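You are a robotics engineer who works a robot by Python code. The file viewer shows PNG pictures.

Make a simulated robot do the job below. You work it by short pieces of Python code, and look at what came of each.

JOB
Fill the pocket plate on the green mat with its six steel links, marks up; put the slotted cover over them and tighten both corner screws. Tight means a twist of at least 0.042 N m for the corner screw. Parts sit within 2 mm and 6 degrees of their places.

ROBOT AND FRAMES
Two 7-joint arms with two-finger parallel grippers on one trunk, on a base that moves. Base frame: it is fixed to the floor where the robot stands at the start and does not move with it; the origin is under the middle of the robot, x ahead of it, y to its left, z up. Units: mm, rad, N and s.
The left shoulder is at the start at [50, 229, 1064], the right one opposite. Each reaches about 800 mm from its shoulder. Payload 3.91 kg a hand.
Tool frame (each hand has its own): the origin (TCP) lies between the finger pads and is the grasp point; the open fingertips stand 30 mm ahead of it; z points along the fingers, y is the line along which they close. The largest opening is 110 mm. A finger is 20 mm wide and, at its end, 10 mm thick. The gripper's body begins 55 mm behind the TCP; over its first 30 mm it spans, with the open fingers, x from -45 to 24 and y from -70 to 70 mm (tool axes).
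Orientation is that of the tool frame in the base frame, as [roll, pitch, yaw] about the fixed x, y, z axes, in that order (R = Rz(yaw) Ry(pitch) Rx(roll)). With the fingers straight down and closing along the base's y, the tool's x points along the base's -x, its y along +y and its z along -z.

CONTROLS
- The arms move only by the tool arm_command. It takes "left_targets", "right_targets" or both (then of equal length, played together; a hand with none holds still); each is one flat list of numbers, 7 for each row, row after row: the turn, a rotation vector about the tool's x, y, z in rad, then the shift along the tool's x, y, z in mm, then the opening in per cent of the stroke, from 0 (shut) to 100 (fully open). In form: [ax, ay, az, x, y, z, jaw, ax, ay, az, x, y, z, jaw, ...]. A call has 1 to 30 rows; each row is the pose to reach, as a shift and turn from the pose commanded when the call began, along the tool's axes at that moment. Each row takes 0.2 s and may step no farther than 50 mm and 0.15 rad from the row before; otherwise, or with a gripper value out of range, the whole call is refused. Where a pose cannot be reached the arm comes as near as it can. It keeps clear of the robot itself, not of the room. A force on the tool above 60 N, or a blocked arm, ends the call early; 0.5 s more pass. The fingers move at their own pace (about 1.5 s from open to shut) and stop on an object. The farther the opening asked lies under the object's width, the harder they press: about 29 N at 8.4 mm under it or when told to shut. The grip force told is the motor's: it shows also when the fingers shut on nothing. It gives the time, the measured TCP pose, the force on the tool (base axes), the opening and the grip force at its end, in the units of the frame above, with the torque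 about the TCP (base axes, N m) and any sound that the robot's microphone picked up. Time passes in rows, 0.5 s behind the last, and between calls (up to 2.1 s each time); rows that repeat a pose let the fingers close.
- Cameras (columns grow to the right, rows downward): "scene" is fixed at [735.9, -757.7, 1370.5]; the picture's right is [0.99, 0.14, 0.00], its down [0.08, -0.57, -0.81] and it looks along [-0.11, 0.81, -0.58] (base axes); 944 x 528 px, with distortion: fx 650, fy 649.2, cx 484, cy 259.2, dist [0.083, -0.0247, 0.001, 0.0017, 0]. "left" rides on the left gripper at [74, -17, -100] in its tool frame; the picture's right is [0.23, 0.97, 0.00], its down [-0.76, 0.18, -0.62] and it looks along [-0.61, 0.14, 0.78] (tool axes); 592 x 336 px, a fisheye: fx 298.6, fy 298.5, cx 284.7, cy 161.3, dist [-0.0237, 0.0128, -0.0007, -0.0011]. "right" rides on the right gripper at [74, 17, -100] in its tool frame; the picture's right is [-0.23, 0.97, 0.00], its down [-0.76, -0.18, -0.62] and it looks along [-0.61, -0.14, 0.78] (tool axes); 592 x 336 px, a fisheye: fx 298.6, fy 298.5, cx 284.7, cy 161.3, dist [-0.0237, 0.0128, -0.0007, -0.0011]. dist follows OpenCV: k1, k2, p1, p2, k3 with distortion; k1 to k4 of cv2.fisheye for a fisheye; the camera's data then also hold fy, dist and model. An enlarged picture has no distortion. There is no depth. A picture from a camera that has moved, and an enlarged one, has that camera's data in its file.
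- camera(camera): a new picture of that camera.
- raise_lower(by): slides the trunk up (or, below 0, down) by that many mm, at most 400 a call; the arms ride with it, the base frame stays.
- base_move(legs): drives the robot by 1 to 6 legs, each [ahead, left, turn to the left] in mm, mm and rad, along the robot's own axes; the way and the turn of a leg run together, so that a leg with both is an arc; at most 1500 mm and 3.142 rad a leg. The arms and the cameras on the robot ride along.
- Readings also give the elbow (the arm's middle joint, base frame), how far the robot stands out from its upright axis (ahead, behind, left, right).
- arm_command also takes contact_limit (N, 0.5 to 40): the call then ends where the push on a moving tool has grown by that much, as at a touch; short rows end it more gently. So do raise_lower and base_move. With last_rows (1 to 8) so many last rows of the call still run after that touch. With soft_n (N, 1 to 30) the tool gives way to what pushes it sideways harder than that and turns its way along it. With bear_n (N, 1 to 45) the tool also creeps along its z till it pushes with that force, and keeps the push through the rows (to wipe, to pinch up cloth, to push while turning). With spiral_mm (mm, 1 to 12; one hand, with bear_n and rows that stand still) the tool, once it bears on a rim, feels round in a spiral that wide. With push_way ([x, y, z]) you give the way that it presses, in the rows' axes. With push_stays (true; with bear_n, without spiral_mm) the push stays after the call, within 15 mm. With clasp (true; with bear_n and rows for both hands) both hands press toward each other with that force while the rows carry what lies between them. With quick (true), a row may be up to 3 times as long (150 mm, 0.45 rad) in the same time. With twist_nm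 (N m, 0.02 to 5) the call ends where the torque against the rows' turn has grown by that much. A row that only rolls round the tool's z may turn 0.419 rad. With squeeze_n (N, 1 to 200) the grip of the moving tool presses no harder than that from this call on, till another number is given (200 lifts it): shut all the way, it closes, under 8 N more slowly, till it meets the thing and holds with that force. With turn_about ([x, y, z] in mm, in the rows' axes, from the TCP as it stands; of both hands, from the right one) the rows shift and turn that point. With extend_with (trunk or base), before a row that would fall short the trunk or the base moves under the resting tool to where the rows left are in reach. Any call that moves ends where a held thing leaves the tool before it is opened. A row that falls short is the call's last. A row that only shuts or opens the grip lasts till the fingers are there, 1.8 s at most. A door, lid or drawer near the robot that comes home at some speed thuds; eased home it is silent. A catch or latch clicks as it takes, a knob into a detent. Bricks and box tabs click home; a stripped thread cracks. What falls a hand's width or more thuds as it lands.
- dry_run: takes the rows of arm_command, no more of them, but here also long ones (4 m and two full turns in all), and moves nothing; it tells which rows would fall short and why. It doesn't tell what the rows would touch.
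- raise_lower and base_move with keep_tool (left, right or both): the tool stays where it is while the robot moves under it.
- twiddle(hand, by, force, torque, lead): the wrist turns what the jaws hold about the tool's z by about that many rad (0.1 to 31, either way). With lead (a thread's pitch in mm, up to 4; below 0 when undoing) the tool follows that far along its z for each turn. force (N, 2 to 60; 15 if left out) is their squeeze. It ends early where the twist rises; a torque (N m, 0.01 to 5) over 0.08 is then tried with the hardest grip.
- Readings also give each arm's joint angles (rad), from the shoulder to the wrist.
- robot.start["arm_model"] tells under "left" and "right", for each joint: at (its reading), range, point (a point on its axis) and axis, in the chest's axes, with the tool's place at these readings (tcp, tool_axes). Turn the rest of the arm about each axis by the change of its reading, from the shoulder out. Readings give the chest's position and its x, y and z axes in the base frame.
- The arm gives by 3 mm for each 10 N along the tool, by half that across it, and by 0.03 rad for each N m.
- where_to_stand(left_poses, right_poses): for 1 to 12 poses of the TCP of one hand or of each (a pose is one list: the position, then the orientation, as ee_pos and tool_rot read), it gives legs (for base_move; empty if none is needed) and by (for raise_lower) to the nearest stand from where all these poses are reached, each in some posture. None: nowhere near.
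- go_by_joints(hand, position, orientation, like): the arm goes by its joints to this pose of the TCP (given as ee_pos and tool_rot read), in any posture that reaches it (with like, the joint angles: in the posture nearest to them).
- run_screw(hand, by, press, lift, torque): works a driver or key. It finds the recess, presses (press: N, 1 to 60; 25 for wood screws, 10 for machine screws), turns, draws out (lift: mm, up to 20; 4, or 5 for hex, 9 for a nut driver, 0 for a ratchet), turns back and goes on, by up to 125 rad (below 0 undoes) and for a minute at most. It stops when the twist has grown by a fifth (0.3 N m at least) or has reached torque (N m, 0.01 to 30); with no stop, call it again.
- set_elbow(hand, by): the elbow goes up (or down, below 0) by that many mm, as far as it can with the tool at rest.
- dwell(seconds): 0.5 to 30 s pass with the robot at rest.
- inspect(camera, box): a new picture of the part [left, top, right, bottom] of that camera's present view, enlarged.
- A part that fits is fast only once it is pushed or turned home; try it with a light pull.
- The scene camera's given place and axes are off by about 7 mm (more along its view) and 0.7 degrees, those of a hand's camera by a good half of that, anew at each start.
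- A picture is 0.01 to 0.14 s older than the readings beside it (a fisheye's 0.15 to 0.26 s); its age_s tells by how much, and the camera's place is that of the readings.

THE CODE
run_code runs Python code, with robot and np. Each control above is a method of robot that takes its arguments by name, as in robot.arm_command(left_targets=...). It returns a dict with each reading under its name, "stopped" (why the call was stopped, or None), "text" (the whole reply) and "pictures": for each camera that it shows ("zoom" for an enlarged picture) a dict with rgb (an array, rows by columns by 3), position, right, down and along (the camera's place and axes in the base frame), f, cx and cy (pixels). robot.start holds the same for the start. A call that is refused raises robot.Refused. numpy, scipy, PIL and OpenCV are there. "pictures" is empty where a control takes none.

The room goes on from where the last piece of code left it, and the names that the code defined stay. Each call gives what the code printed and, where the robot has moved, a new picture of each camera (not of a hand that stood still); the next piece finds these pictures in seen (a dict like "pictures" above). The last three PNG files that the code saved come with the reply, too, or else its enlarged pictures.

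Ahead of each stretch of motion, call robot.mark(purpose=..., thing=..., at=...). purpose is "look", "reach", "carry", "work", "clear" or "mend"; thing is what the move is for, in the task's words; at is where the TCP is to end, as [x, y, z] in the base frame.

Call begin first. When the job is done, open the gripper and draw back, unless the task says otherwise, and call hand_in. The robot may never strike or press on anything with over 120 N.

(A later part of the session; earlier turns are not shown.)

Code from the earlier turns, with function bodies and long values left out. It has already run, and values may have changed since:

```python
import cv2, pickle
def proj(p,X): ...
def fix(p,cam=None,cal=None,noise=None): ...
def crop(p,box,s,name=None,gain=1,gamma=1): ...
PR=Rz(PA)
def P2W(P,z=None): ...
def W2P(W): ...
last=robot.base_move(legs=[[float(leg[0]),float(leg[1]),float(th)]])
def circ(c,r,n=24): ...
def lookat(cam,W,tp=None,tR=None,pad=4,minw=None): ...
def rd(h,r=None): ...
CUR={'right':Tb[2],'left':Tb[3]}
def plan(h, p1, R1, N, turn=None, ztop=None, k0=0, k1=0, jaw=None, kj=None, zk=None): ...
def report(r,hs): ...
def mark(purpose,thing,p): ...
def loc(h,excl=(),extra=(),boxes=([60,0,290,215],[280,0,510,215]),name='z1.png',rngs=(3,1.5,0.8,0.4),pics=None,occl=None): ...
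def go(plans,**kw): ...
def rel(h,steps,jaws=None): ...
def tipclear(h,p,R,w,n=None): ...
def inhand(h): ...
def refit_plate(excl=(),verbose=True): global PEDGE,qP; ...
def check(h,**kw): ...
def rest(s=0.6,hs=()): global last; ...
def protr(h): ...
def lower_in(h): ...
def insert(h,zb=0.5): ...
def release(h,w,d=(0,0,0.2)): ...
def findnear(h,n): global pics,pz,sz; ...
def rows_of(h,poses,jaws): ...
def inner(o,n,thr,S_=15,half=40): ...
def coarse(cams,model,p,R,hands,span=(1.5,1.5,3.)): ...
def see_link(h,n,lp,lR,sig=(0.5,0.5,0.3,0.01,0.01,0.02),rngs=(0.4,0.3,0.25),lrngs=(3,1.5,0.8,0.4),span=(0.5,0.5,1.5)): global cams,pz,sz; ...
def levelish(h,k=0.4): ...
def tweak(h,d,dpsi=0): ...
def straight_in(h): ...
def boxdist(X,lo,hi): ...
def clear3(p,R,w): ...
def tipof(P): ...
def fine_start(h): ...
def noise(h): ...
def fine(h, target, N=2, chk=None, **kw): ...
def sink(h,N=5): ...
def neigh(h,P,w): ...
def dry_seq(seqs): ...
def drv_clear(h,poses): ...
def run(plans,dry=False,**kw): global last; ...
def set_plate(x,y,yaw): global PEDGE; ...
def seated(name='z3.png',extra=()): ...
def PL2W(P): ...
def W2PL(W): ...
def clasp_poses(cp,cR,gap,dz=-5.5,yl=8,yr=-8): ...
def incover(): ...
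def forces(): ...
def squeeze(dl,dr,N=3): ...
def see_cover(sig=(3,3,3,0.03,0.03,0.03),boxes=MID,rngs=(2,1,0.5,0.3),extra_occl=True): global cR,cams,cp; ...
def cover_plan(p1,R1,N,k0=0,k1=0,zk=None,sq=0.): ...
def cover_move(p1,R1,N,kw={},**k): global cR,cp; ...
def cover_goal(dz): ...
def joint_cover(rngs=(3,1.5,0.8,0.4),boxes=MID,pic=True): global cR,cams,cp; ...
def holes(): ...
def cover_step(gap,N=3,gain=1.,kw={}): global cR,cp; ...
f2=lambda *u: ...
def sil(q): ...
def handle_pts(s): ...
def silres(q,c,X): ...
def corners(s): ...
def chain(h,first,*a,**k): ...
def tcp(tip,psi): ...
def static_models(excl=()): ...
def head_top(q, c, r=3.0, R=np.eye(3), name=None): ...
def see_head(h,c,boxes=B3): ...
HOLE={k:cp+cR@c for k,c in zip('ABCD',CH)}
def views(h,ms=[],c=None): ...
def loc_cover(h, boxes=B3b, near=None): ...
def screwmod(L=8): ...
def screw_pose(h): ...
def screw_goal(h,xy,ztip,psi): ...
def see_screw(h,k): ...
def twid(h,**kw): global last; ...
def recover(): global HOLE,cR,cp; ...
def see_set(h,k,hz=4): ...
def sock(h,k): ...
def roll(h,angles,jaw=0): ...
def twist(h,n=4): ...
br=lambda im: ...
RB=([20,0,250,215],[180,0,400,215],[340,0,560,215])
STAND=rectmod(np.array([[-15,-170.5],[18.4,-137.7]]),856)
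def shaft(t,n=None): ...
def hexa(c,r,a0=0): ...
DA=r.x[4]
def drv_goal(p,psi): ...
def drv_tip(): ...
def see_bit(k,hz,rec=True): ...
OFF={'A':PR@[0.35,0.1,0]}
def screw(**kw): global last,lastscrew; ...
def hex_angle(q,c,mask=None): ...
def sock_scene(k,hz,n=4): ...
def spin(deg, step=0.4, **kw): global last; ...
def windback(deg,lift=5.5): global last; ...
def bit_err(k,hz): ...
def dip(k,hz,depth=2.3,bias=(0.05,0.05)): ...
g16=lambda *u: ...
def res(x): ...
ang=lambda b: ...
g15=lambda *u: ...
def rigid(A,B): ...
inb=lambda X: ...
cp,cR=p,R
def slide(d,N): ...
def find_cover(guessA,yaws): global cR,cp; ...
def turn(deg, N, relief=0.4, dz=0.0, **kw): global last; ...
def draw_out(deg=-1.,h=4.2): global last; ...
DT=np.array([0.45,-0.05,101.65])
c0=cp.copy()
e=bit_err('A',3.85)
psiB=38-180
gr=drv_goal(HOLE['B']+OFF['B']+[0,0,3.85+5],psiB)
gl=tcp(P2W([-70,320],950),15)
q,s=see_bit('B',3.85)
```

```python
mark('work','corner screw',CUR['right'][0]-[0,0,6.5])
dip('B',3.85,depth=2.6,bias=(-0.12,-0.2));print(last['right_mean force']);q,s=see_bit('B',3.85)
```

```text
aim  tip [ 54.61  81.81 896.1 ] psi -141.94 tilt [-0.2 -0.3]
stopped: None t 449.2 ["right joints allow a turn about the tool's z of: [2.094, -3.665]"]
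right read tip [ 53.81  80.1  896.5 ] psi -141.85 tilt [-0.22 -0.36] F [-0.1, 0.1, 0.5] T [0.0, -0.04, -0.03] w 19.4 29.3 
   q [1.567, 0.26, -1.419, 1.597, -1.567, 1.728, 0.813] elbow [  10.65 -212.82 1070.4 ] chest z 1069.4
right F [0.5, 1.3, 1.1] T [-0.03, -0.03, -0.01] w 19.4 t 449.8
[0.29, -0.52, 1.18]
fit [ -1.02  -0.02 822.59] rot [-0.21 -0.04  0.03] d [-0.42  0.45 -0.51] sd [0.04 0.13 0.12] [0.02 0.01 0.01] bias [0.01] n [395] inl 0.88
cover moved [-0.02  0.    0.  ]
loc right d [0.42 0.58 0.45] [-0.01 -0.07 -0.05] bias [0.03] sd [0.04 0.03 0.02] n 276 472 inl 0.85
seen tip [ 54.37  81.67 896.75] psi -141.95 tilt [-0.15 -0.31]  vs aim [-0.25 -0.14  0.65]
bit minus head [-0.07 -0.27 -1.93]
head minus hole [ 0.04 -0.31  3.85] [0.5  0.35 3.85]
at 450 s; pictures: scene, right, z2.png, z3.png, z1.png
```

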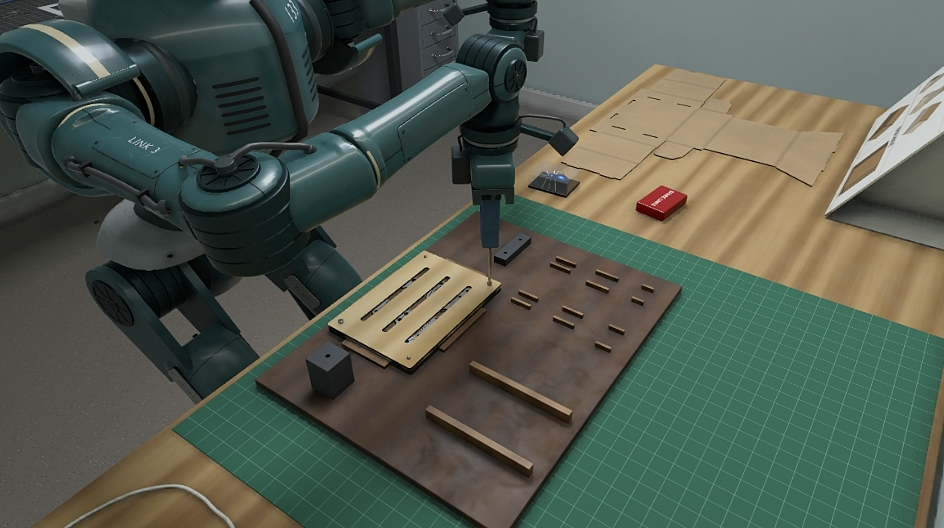

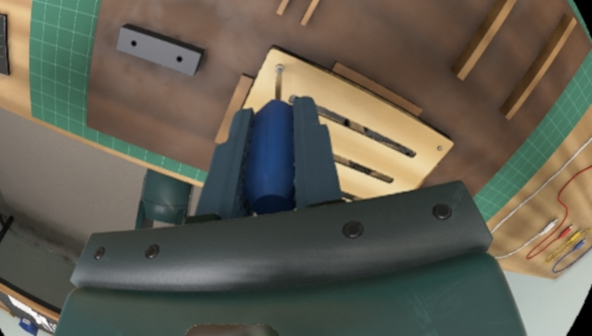

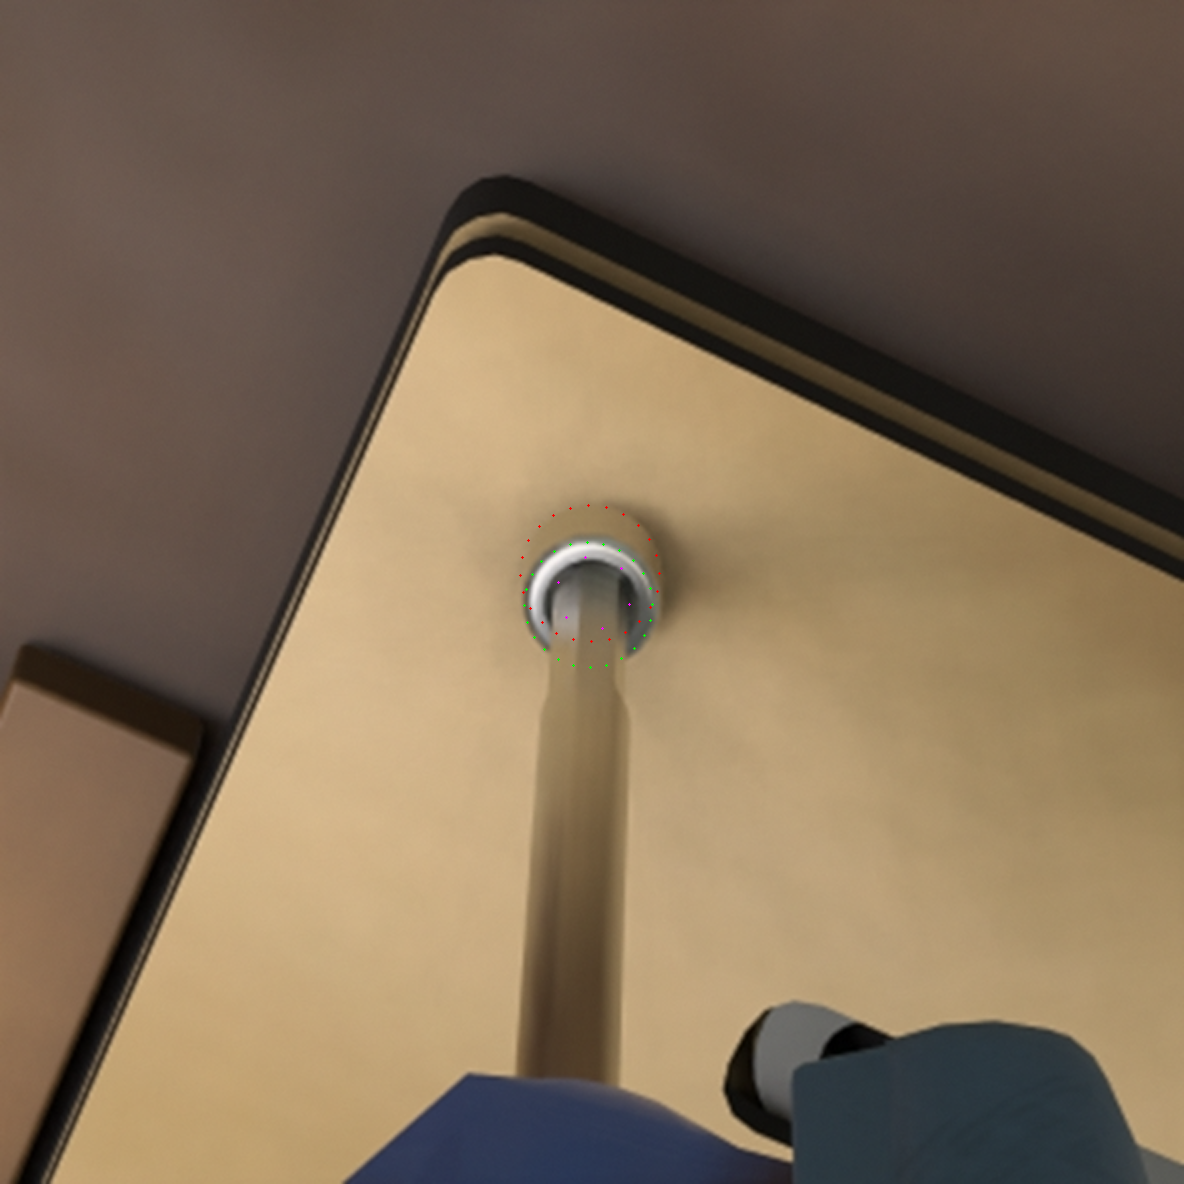

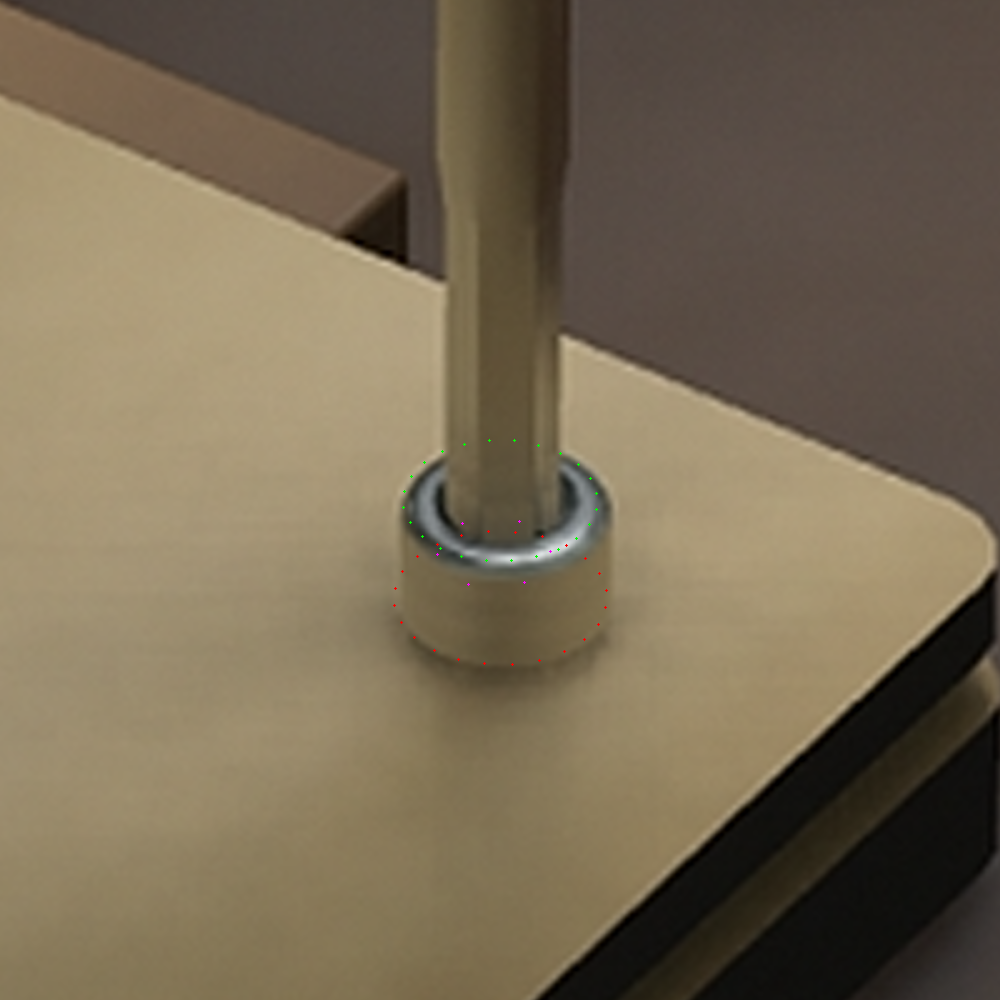

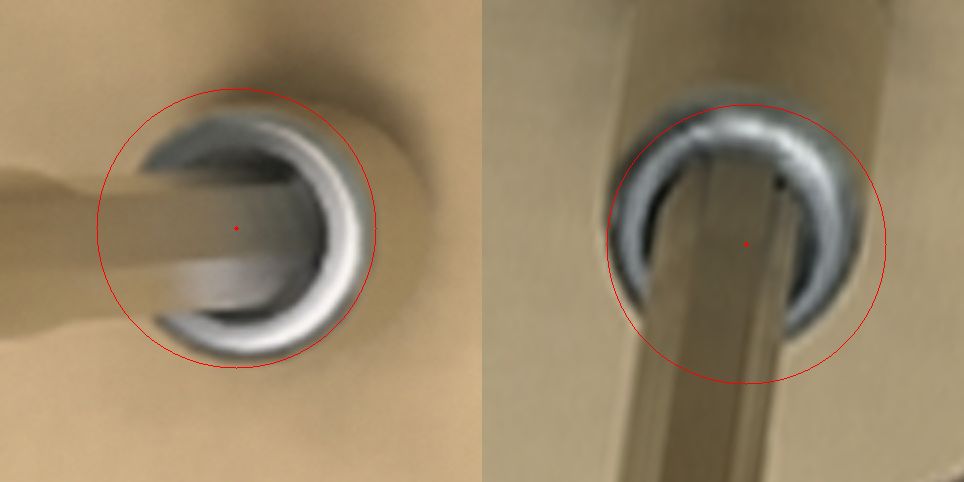

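```python
turn(10,6,dz=-0.8,twist_nm=0.13);T=twist('right',5)
```

```text
stopped: None t 451.3 ["right joints allow a turn about the tool's z of: [1.92, -3.84]"]
right read tip [ 53.69  80.13 896.5 ] psi -151.65 tilt [-0.03 -0.31] F [0.2, -1.6, 3.2] T [-0.1, 0.0, 0.01] w 19.4 28.7 
   q [1.567, 0.26, -1.419, 1.599, -1.569, 1.728, 0.983] elbow [  12.48 -209.49 1070.1 ] chest z 1069.4
[]
Tz [0.01, 0.0, 0.02, -0.01, -0.01, 0.02] mean 0.005 F [ 0.13 -1.15  2.84] grip 19.4 28.9
at 454 s; pictures: scene, right
```

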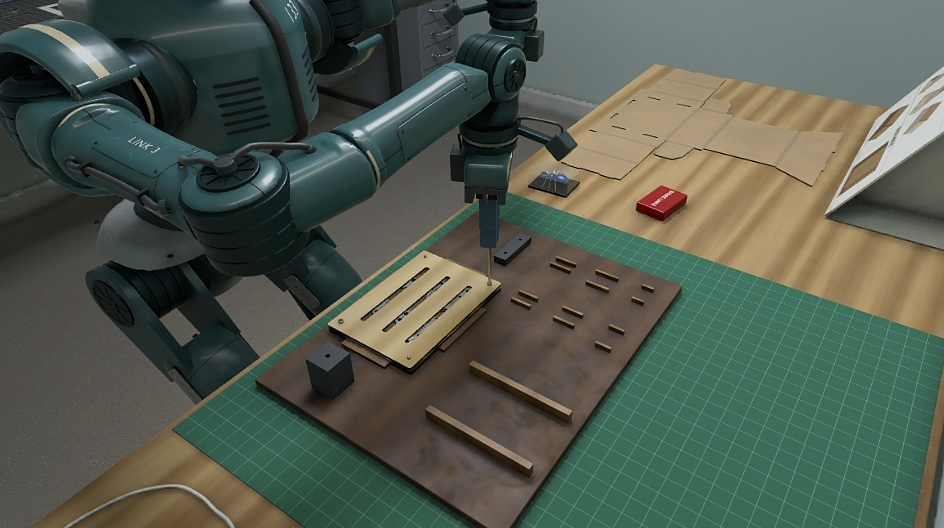

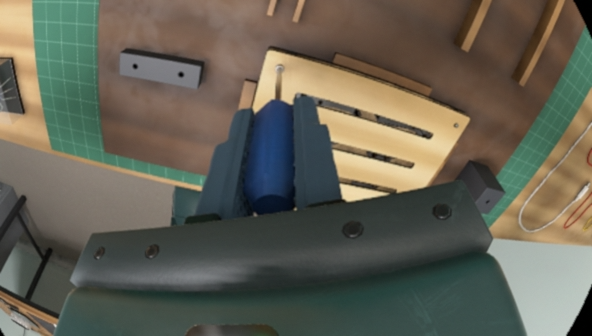

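```python
turn(15,8,twist_nm=0.11);T=twist('right',4)
```

```text
stopped: stopped in row 4 (right hand): the torque grew by the amount asked; the commanded pose is now the measured one t 455.0 ["right joints allow a turn about the tool's z of: [1.92, -4.014]", 'stopped in row 4 (right hand): the torque grew by the amount asked; the commanded pose is now the measured one']
right read tip [ 53.95  79.8  896.6 ] psi -155.43 tilt [-0.19  0.01] F [-0.8, 0.3, -0.3] T [0.01, -0.03, 0.02] w 19.4 29.1 
   q [1.566, 0.267, -1.417, 1.602, -1.567, 1.723, 1.044] elbow [  12.79 -214.01 1072.  ] chest z 1069.4
['stopped in row 4 (right hand): the torque grew by the amount asked; the commanded pose is now the measured one']
Tz [0.02, 0.02, -0.01, 0.03, -0.02] mean 0.008 F [-0.11  0.07 -0.17] grip 19.4 28.9
at 457 s; pictures: scene, right
```

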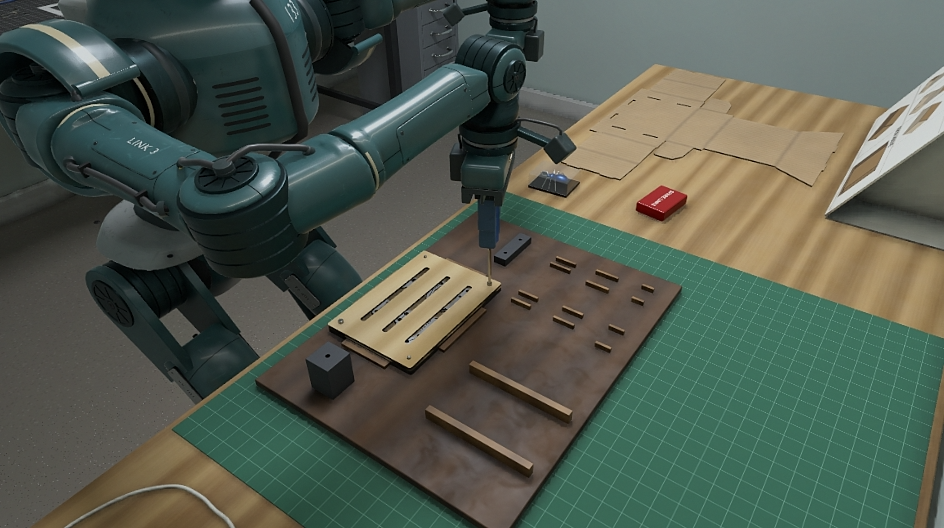

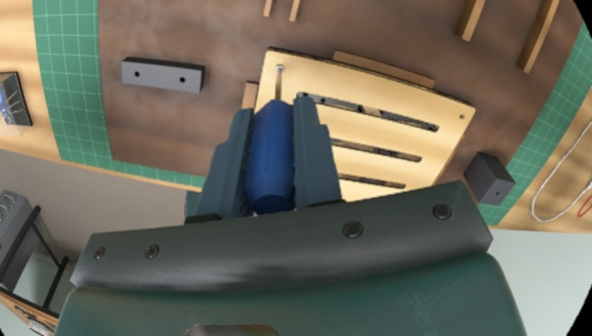

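```python
turn(3,3,dz=-0.6,twist_nm=0.15);T=twist('right',5)
```

```text
stopped: None t 458.0 ["right joints allow a turn about the tool's z of: [1.92, -4.014]"]
right read tip [ 53.81  79.88 896.5 ] psi -158.41 tilt [-0.21  0.07] F [-0.2, 0.6, 2.9] T [-0.03, 0.02, 0.13] w 19.4 29.3 
   q [1.566, 0.265, -1.417, 1.602, -1.569, 1.723, 1.1] elbow [  12.79 -214.01 1072.  ] chest z 1069.4
[]
Tz [0.13, 0.14, 0.14, 0.14, 0.13, 0.13] mean 0.135 F [ 0.23 -0.02  2.43] grip 19.4 28.7
at 461 s; pictures: scene, right
```

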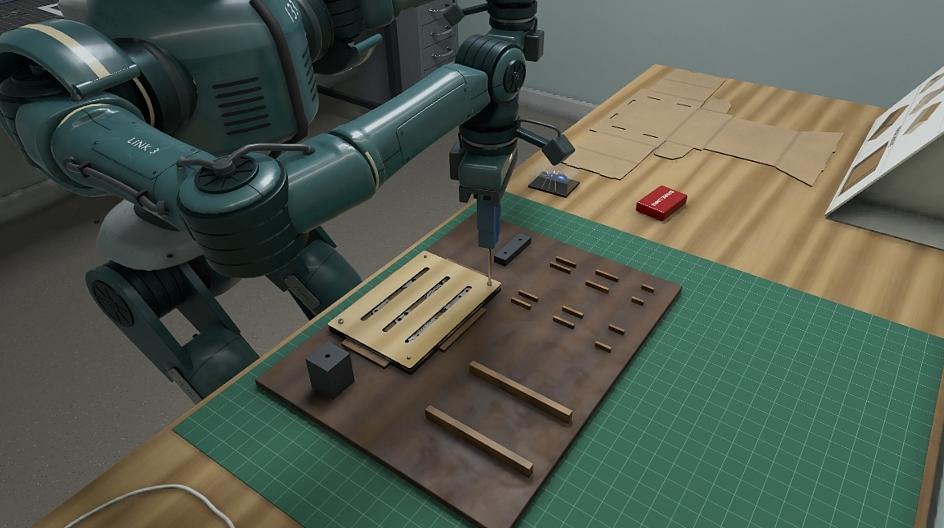

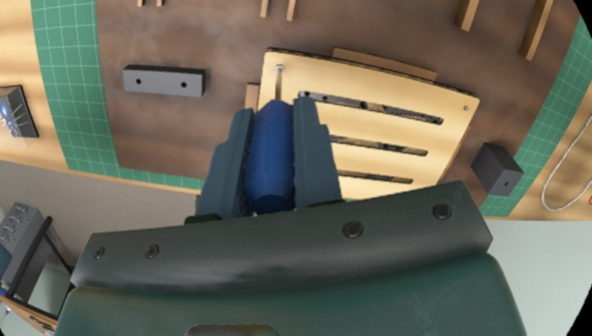

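```python
mark('clear','corner screw',CUR['right'][0]+[0,0,5])
turn(-9,3);T=twist('right',2);assert abs(T)<0.035
draw_out(-1,5.5);q,s=see_bit('B',3.85)
sA_=fix(lookat('scene',HOLE['A'][None]));u=proj(sA_,HOLE['A'][None]+[0,0,3.85])[0];crop(sA_,[u[0]-60,u[1]-60,u[0]+60,u[1]+60],7,'z1.png')
```

```text
stopped: None t 461.5 ["right joints allow a turn about the tool's z of: [2.094, -3.84]"]
right read tip [ 53.77  79.86 896.4 ] psi -149.59 tilt [-0.03 -0.06] F [0.1, 0.1, 2.0] T [-0.03, 0.03, -0.02] w 19.4 29.2 
   q [1.566, 0.265, -1.419, 1.602, -1.569, 1.723, 0.948] elbow [  12.79 -214.01 1072.  ] chest z 1069.4
[]
Tz [-0.02, 0.01, -0.02] mean -0.010 F [0.04 0.08 2.56] grip 19.4 29.3
stopped: None t 463.9 ["right joints allow a turn about the tool's z of: [2.094, -3.84]"]
right read tip [ 54.23  80.85 901.41] psi -148.61 tilt [-0.13 -0.12] F [0.4, 1.1, 0.2] T [-0.02, 0.04, -0.02] w 19.4 28.5 
   q [1.574, 0.265, -1.412, 1.602, -1.56, 1.731, 0.93] elbow [  10.16 -212.95 1073.1 ] chest z 1069.4
right F [0.5, 0.2, -0.7] T [-0.01, 0.01, 0.0] w 19.4 t 464.6
[-0.19, -0.17, -0.4]
fit [ -1.08   0.11 822.54] rot [-0.22 -0.04  0.03] d [-0.47  0.58 -0.56] sd [0.04 0.14 0.12] [0.02 0.01 0.01] bias [0.01] n [392] inl 0.86
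cover moved [-0.02  0.09  0.  ]
loc right d [-0.54 -0.1   0.46] [ 0.01 -0.19  0.14] bias [0.05] sd [0.04 0.03 0.02] n 316 499 inl 0.83
seen tip [ 54.18  81.34 901.94] psi -148.55 tilt [-0.    0.02]  vs aim [-0.61 -0.91  0.29]
bit minus head [-0.03 -0.31  3.25]
head minus hole [ 0.04 -0.31  3.85] [0.63 0.42 3.85]
at 465 s; pictures: scene, right, z2.png, z3.png, z1.png
```

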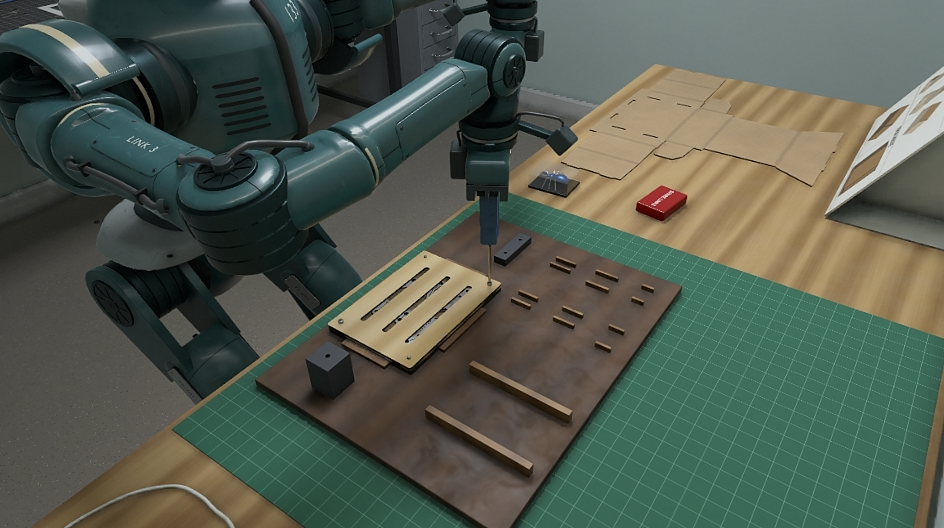

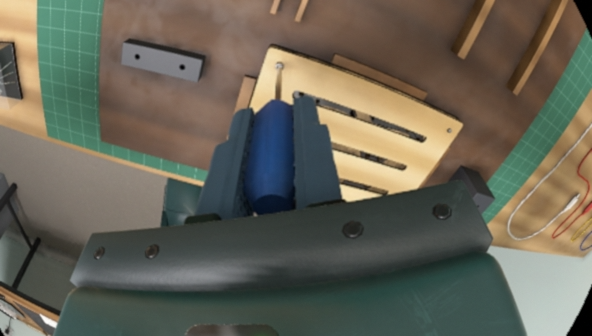

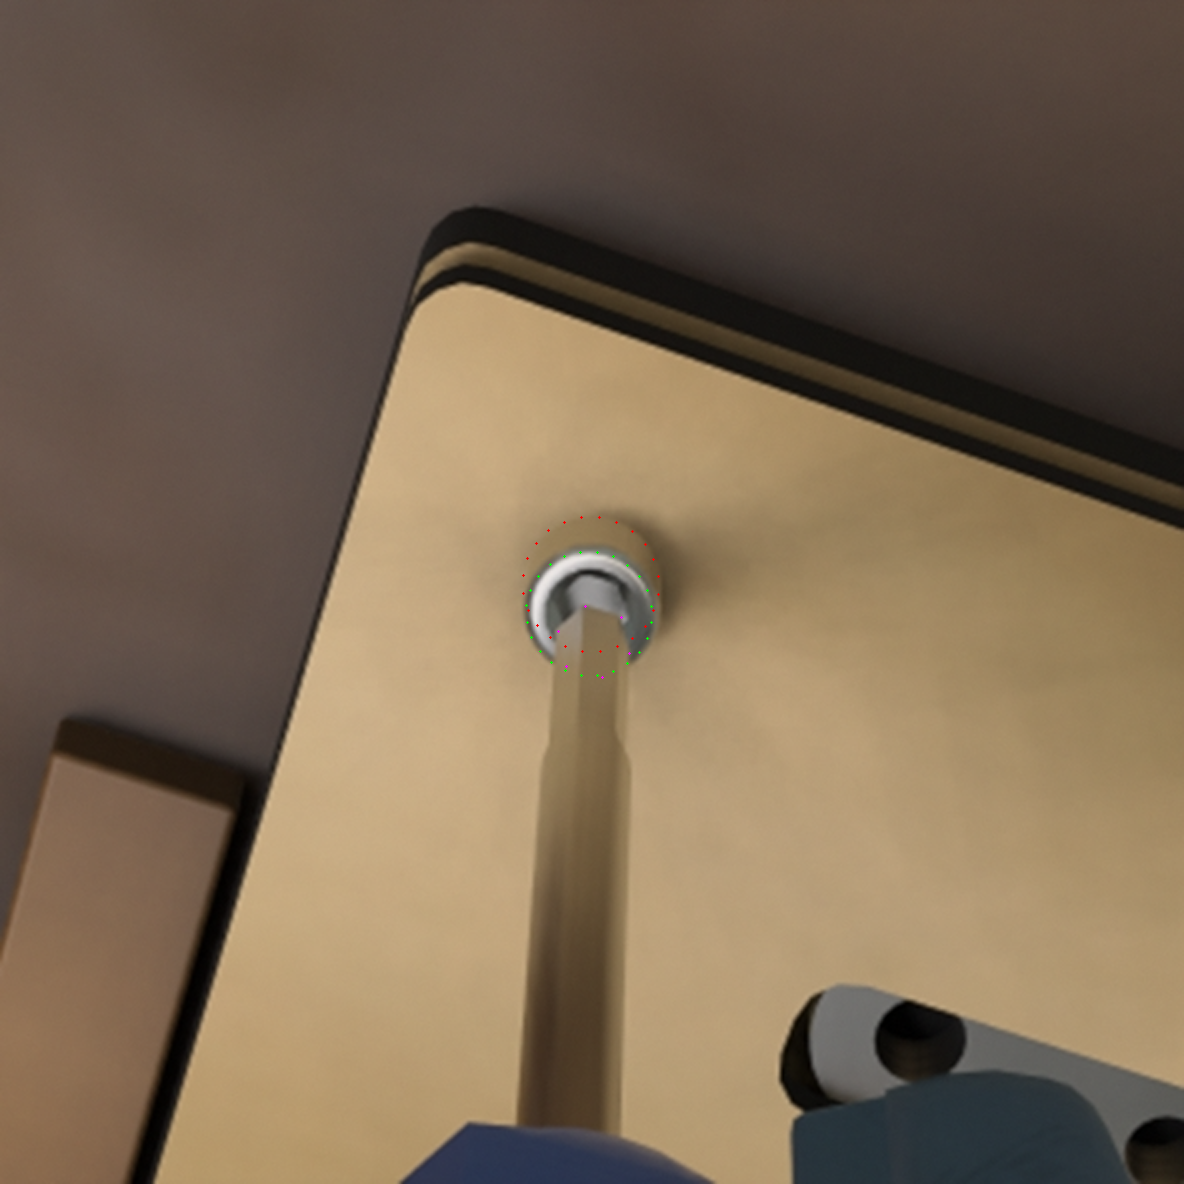

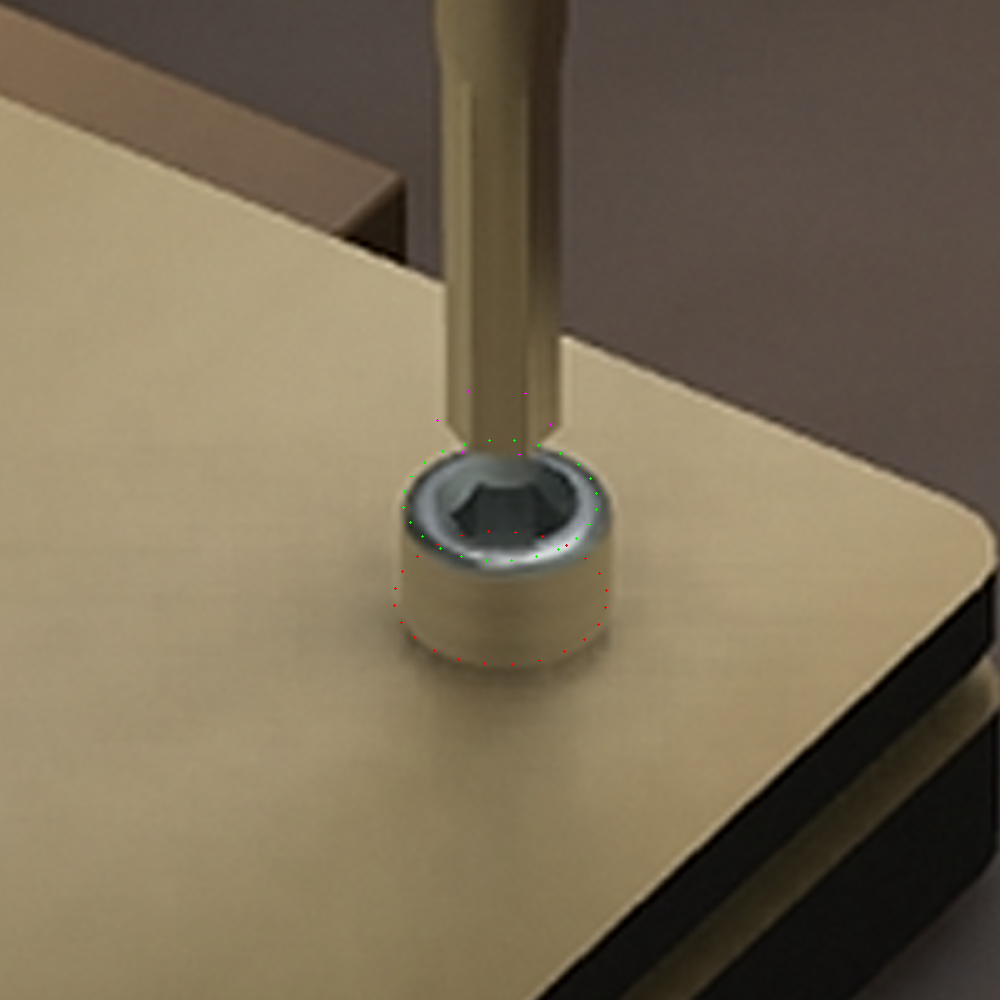

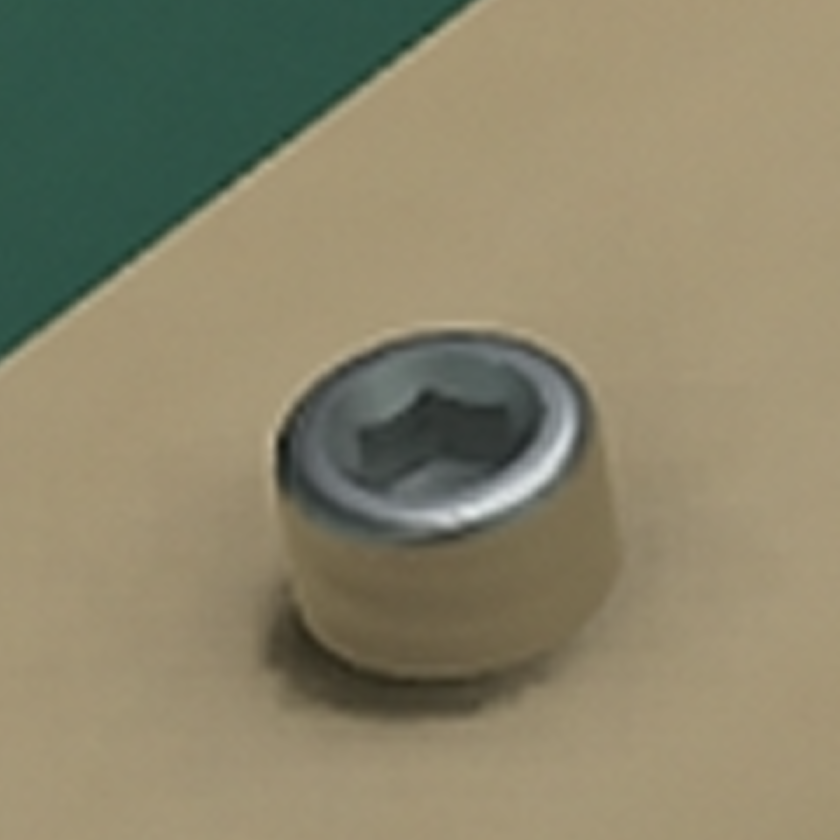

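```python
sS=fix(lookat('scene',STAND[0]))
ST0=P2W([1.7,-154.1],856);STM=((STAND[0]-ST0)@PR,STAND[1]@PR)
def dark_hole(q,c,r=2.65):
    g=np.arange(-7,7.001,0.05);xx,yy=np.meshgrid(g,g);X=c+np.c_[xx.ravel(),yy.ravel(),0*xx.ravel()]
    u=proj(q,X).reshape(len(g),len(g),2).astype(np.float32);v=cv2.remap(q['rgb'],u[...,0],u[...,1],cv2.INTER_CUBIC).mean(2).astype(np.float32)
    rr=np.hypot(xx,yy)[70:-70,70:-70];a=(abs(rr-r-0.3)<0.3)*1.;b=(abs(rr-r+0.3)<0.3)*1.
    s=cv2.filter2D(v,-1,(a/a.sum()-b/b.sum()).astype(np.float32))[70:-70,70:-70];i,j=np.unravel_index(np.argmax(s),s.shape);return c+[g[j+70],g[i+70],0]
SH=dark_hole(sS,ST0);print(W2P(SH));assert np.linalg.norm(SH-ST0)<3
gr=drv_goal(SH+[0,0,5],-60.8)
pl=plan('right',*gr,18,turn=88,k0=1,k1=3,zk=[(1,907),(4,935),(8,950),(13,950),(15,944)])
mark('carry','screwdriver back to its stand',gr[0]-[0,0,48])
go({'right':pl});rest(0.8,['right'])
def see_stand():
    loc('right',boxes=RB,name=None);tp,tR=CUR['right'];H=hexa(DT,1.75,DA)@tR.T+tp
    q,s=views('right',[circ(SH,2.65),(H,H)],c=SH+[0,0,2]);print('bit minus hole',(drv_tip()-SH)@PR,'hole by hand camera',(dark_hole(q,SH)-SH)@PR);return q,s
recover();q,s=see_stand()
```

```text
[   1.68 -153.94  856.  ]
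aim  tip [   1.94 -154.31  932.65] psi -60.80 tilt [ 0. -0.]
stopped: None t 468.6 ["right joints allow a turn about the tool's z of: [3.84, -2.094]"]
right read tip [   3.82 -153.89  932.25] psi -60.66 tilt [-0.34 -0.06] F [0.1, 0.3, 0.0] T [0.0, 0.01, 0.02] w 19.4 29.2 
   q [1.604, 1.056, -1.309, 2.168, -1.388, 1.803, -0.805] elbow [ -95.51 -425.61 1080.1 ] chest z 1070.3
right F [-0.7, 0.3, -0.2] T [-0.05, -0.01, 0.0] w 19.4 t 469.4
fit [ -1.01   0.05 822.62] rot [-0.22 -0.04  0.02] d [-0.38  0.42 -0.48] sd [0.04 0.14 0.12] [0.02 0.01 0.01] bias [0.01] n [406] inl 0.86
cover moved [ 0.01 -0.    0.  ]
loc right d [2.5  0.25 0.14] [0.08 0.08 0.01] bias [-0.09] sd [0.02 0.03 0.03] n 138 1196 inl 0.95
seen tip [   4.96 -152.76  932.64] psi -60.78 tilt [-0.27  0.01]  vs aim [ 3.02  1.55 -0.01]
bit minus hole [2.68 1.56 4.99] hole by hand camera [ 0.2  -0.29  0.  ]
at 469 s; pictures: scene, right, z2.png, z3.png
```

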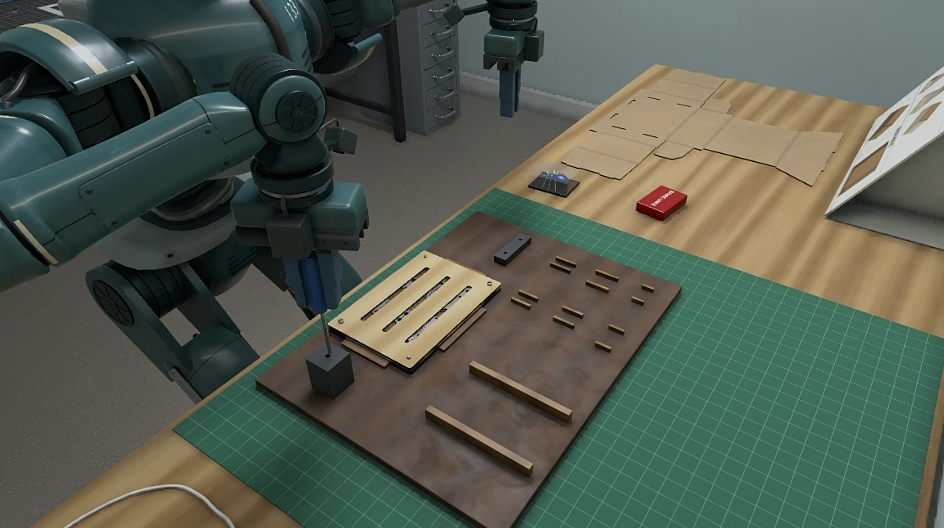

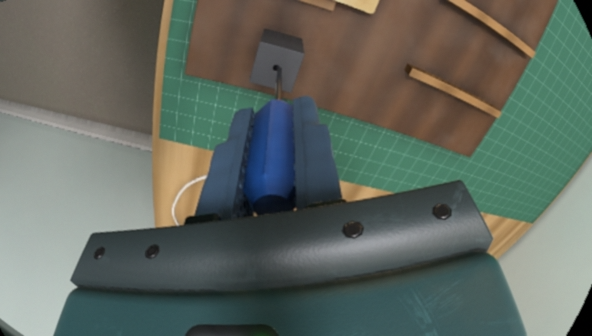

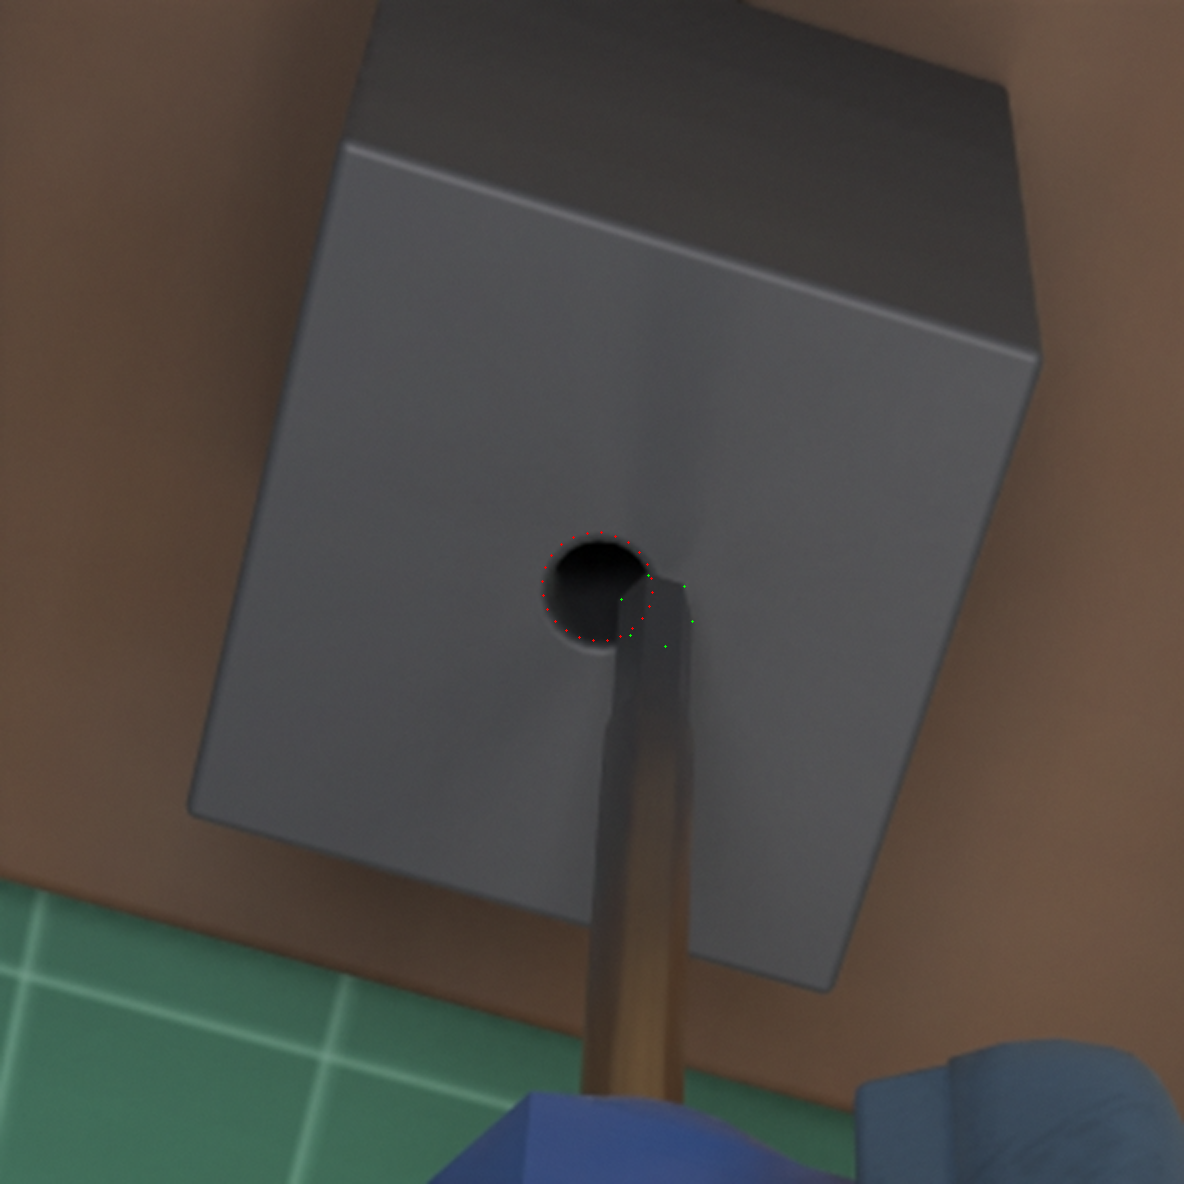

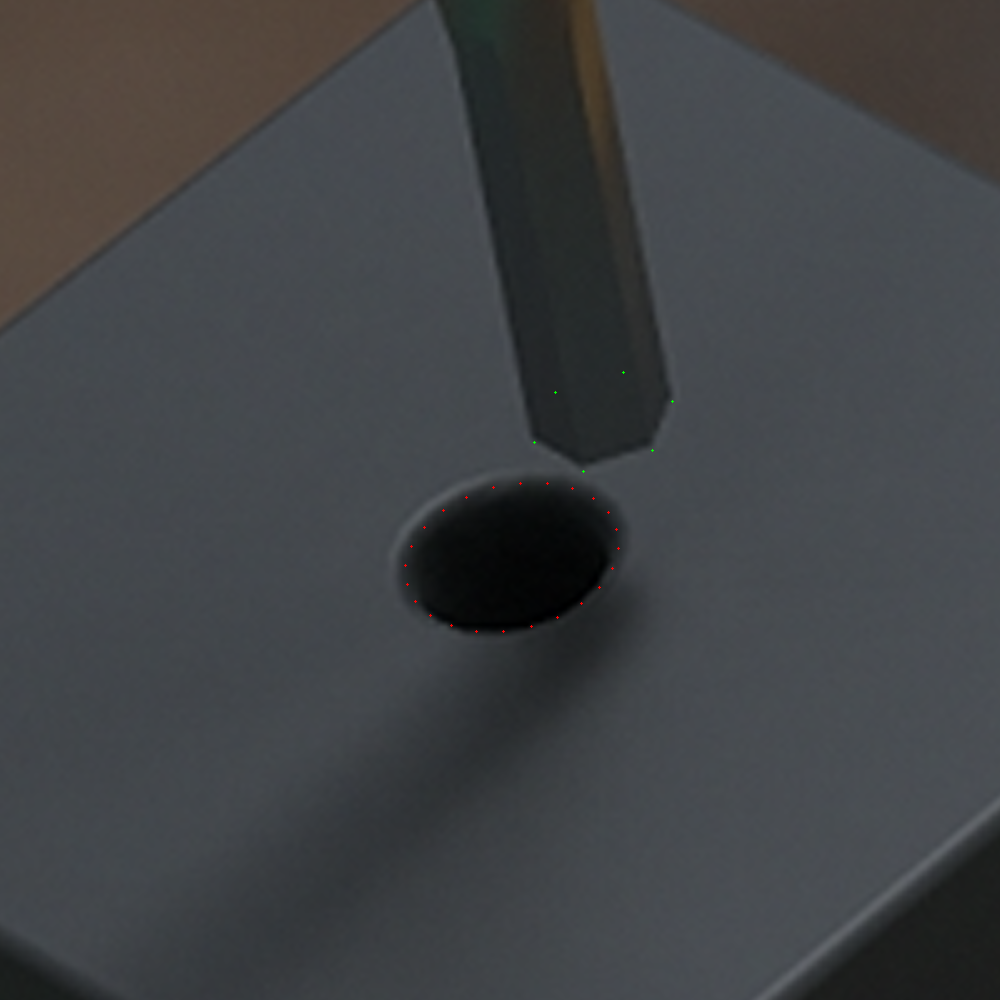

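```python
SH=SH+PR@[0.1,-0.18,0]
g=drv_goal(SH-[0,0,4],-60.8)
go({'right':plan('right',*g,7,k1=4,zk=[(3,929.8),(4,928.6)])},contact_limit=3);rest(0.7,['right']);print(last['right_mean force']);q,s=see_stand()
```

```text
aim  tip [   2.04 -154.49  923.65] psi -60.80 tilt [-0. -0.]
stopped: None t 471.2 ["right joints allow a turn about the tool's z of: [3.84, -2.094]"]
right read tip [   1.52 -156.44  923.44] psi -60.78 tilt [-0.29 -0.03] F [0.0, 0.3, -0.3] T [0.01, 0.0, 0.0] w 19.4 29.1 
   q [1.583, 1.07, -1.316, 2.187, -1.407, 1.785, -0.805] elbow [ -97.53 -429.25 1080.3 ] chest z 1070.3
right F [-1.1, -0.3, -0.1] T [-0.01, 0.01, 0.03] w 19.4 t 471.9
[-0.21, 0.27, -0.3]
loc right d [ 1.14  0.71 -0.17] [0.09 0.08 0.02] bias [-0.09] sd [0.02 0.03 0.03] n 136 1146 inl 0.96
seen tip [   2.38 -154.33  923.38] psi -60.77 tilt [-0.28  0.01]  vs aim [ 0.34  0.16 -0.27]
bit minus hole [-0.01  0.17 -4.27] hole by hand camera [ 0.11 -0.    0.  ]
at 472 s; pictures: scene, right, z2.png, z3.png
```

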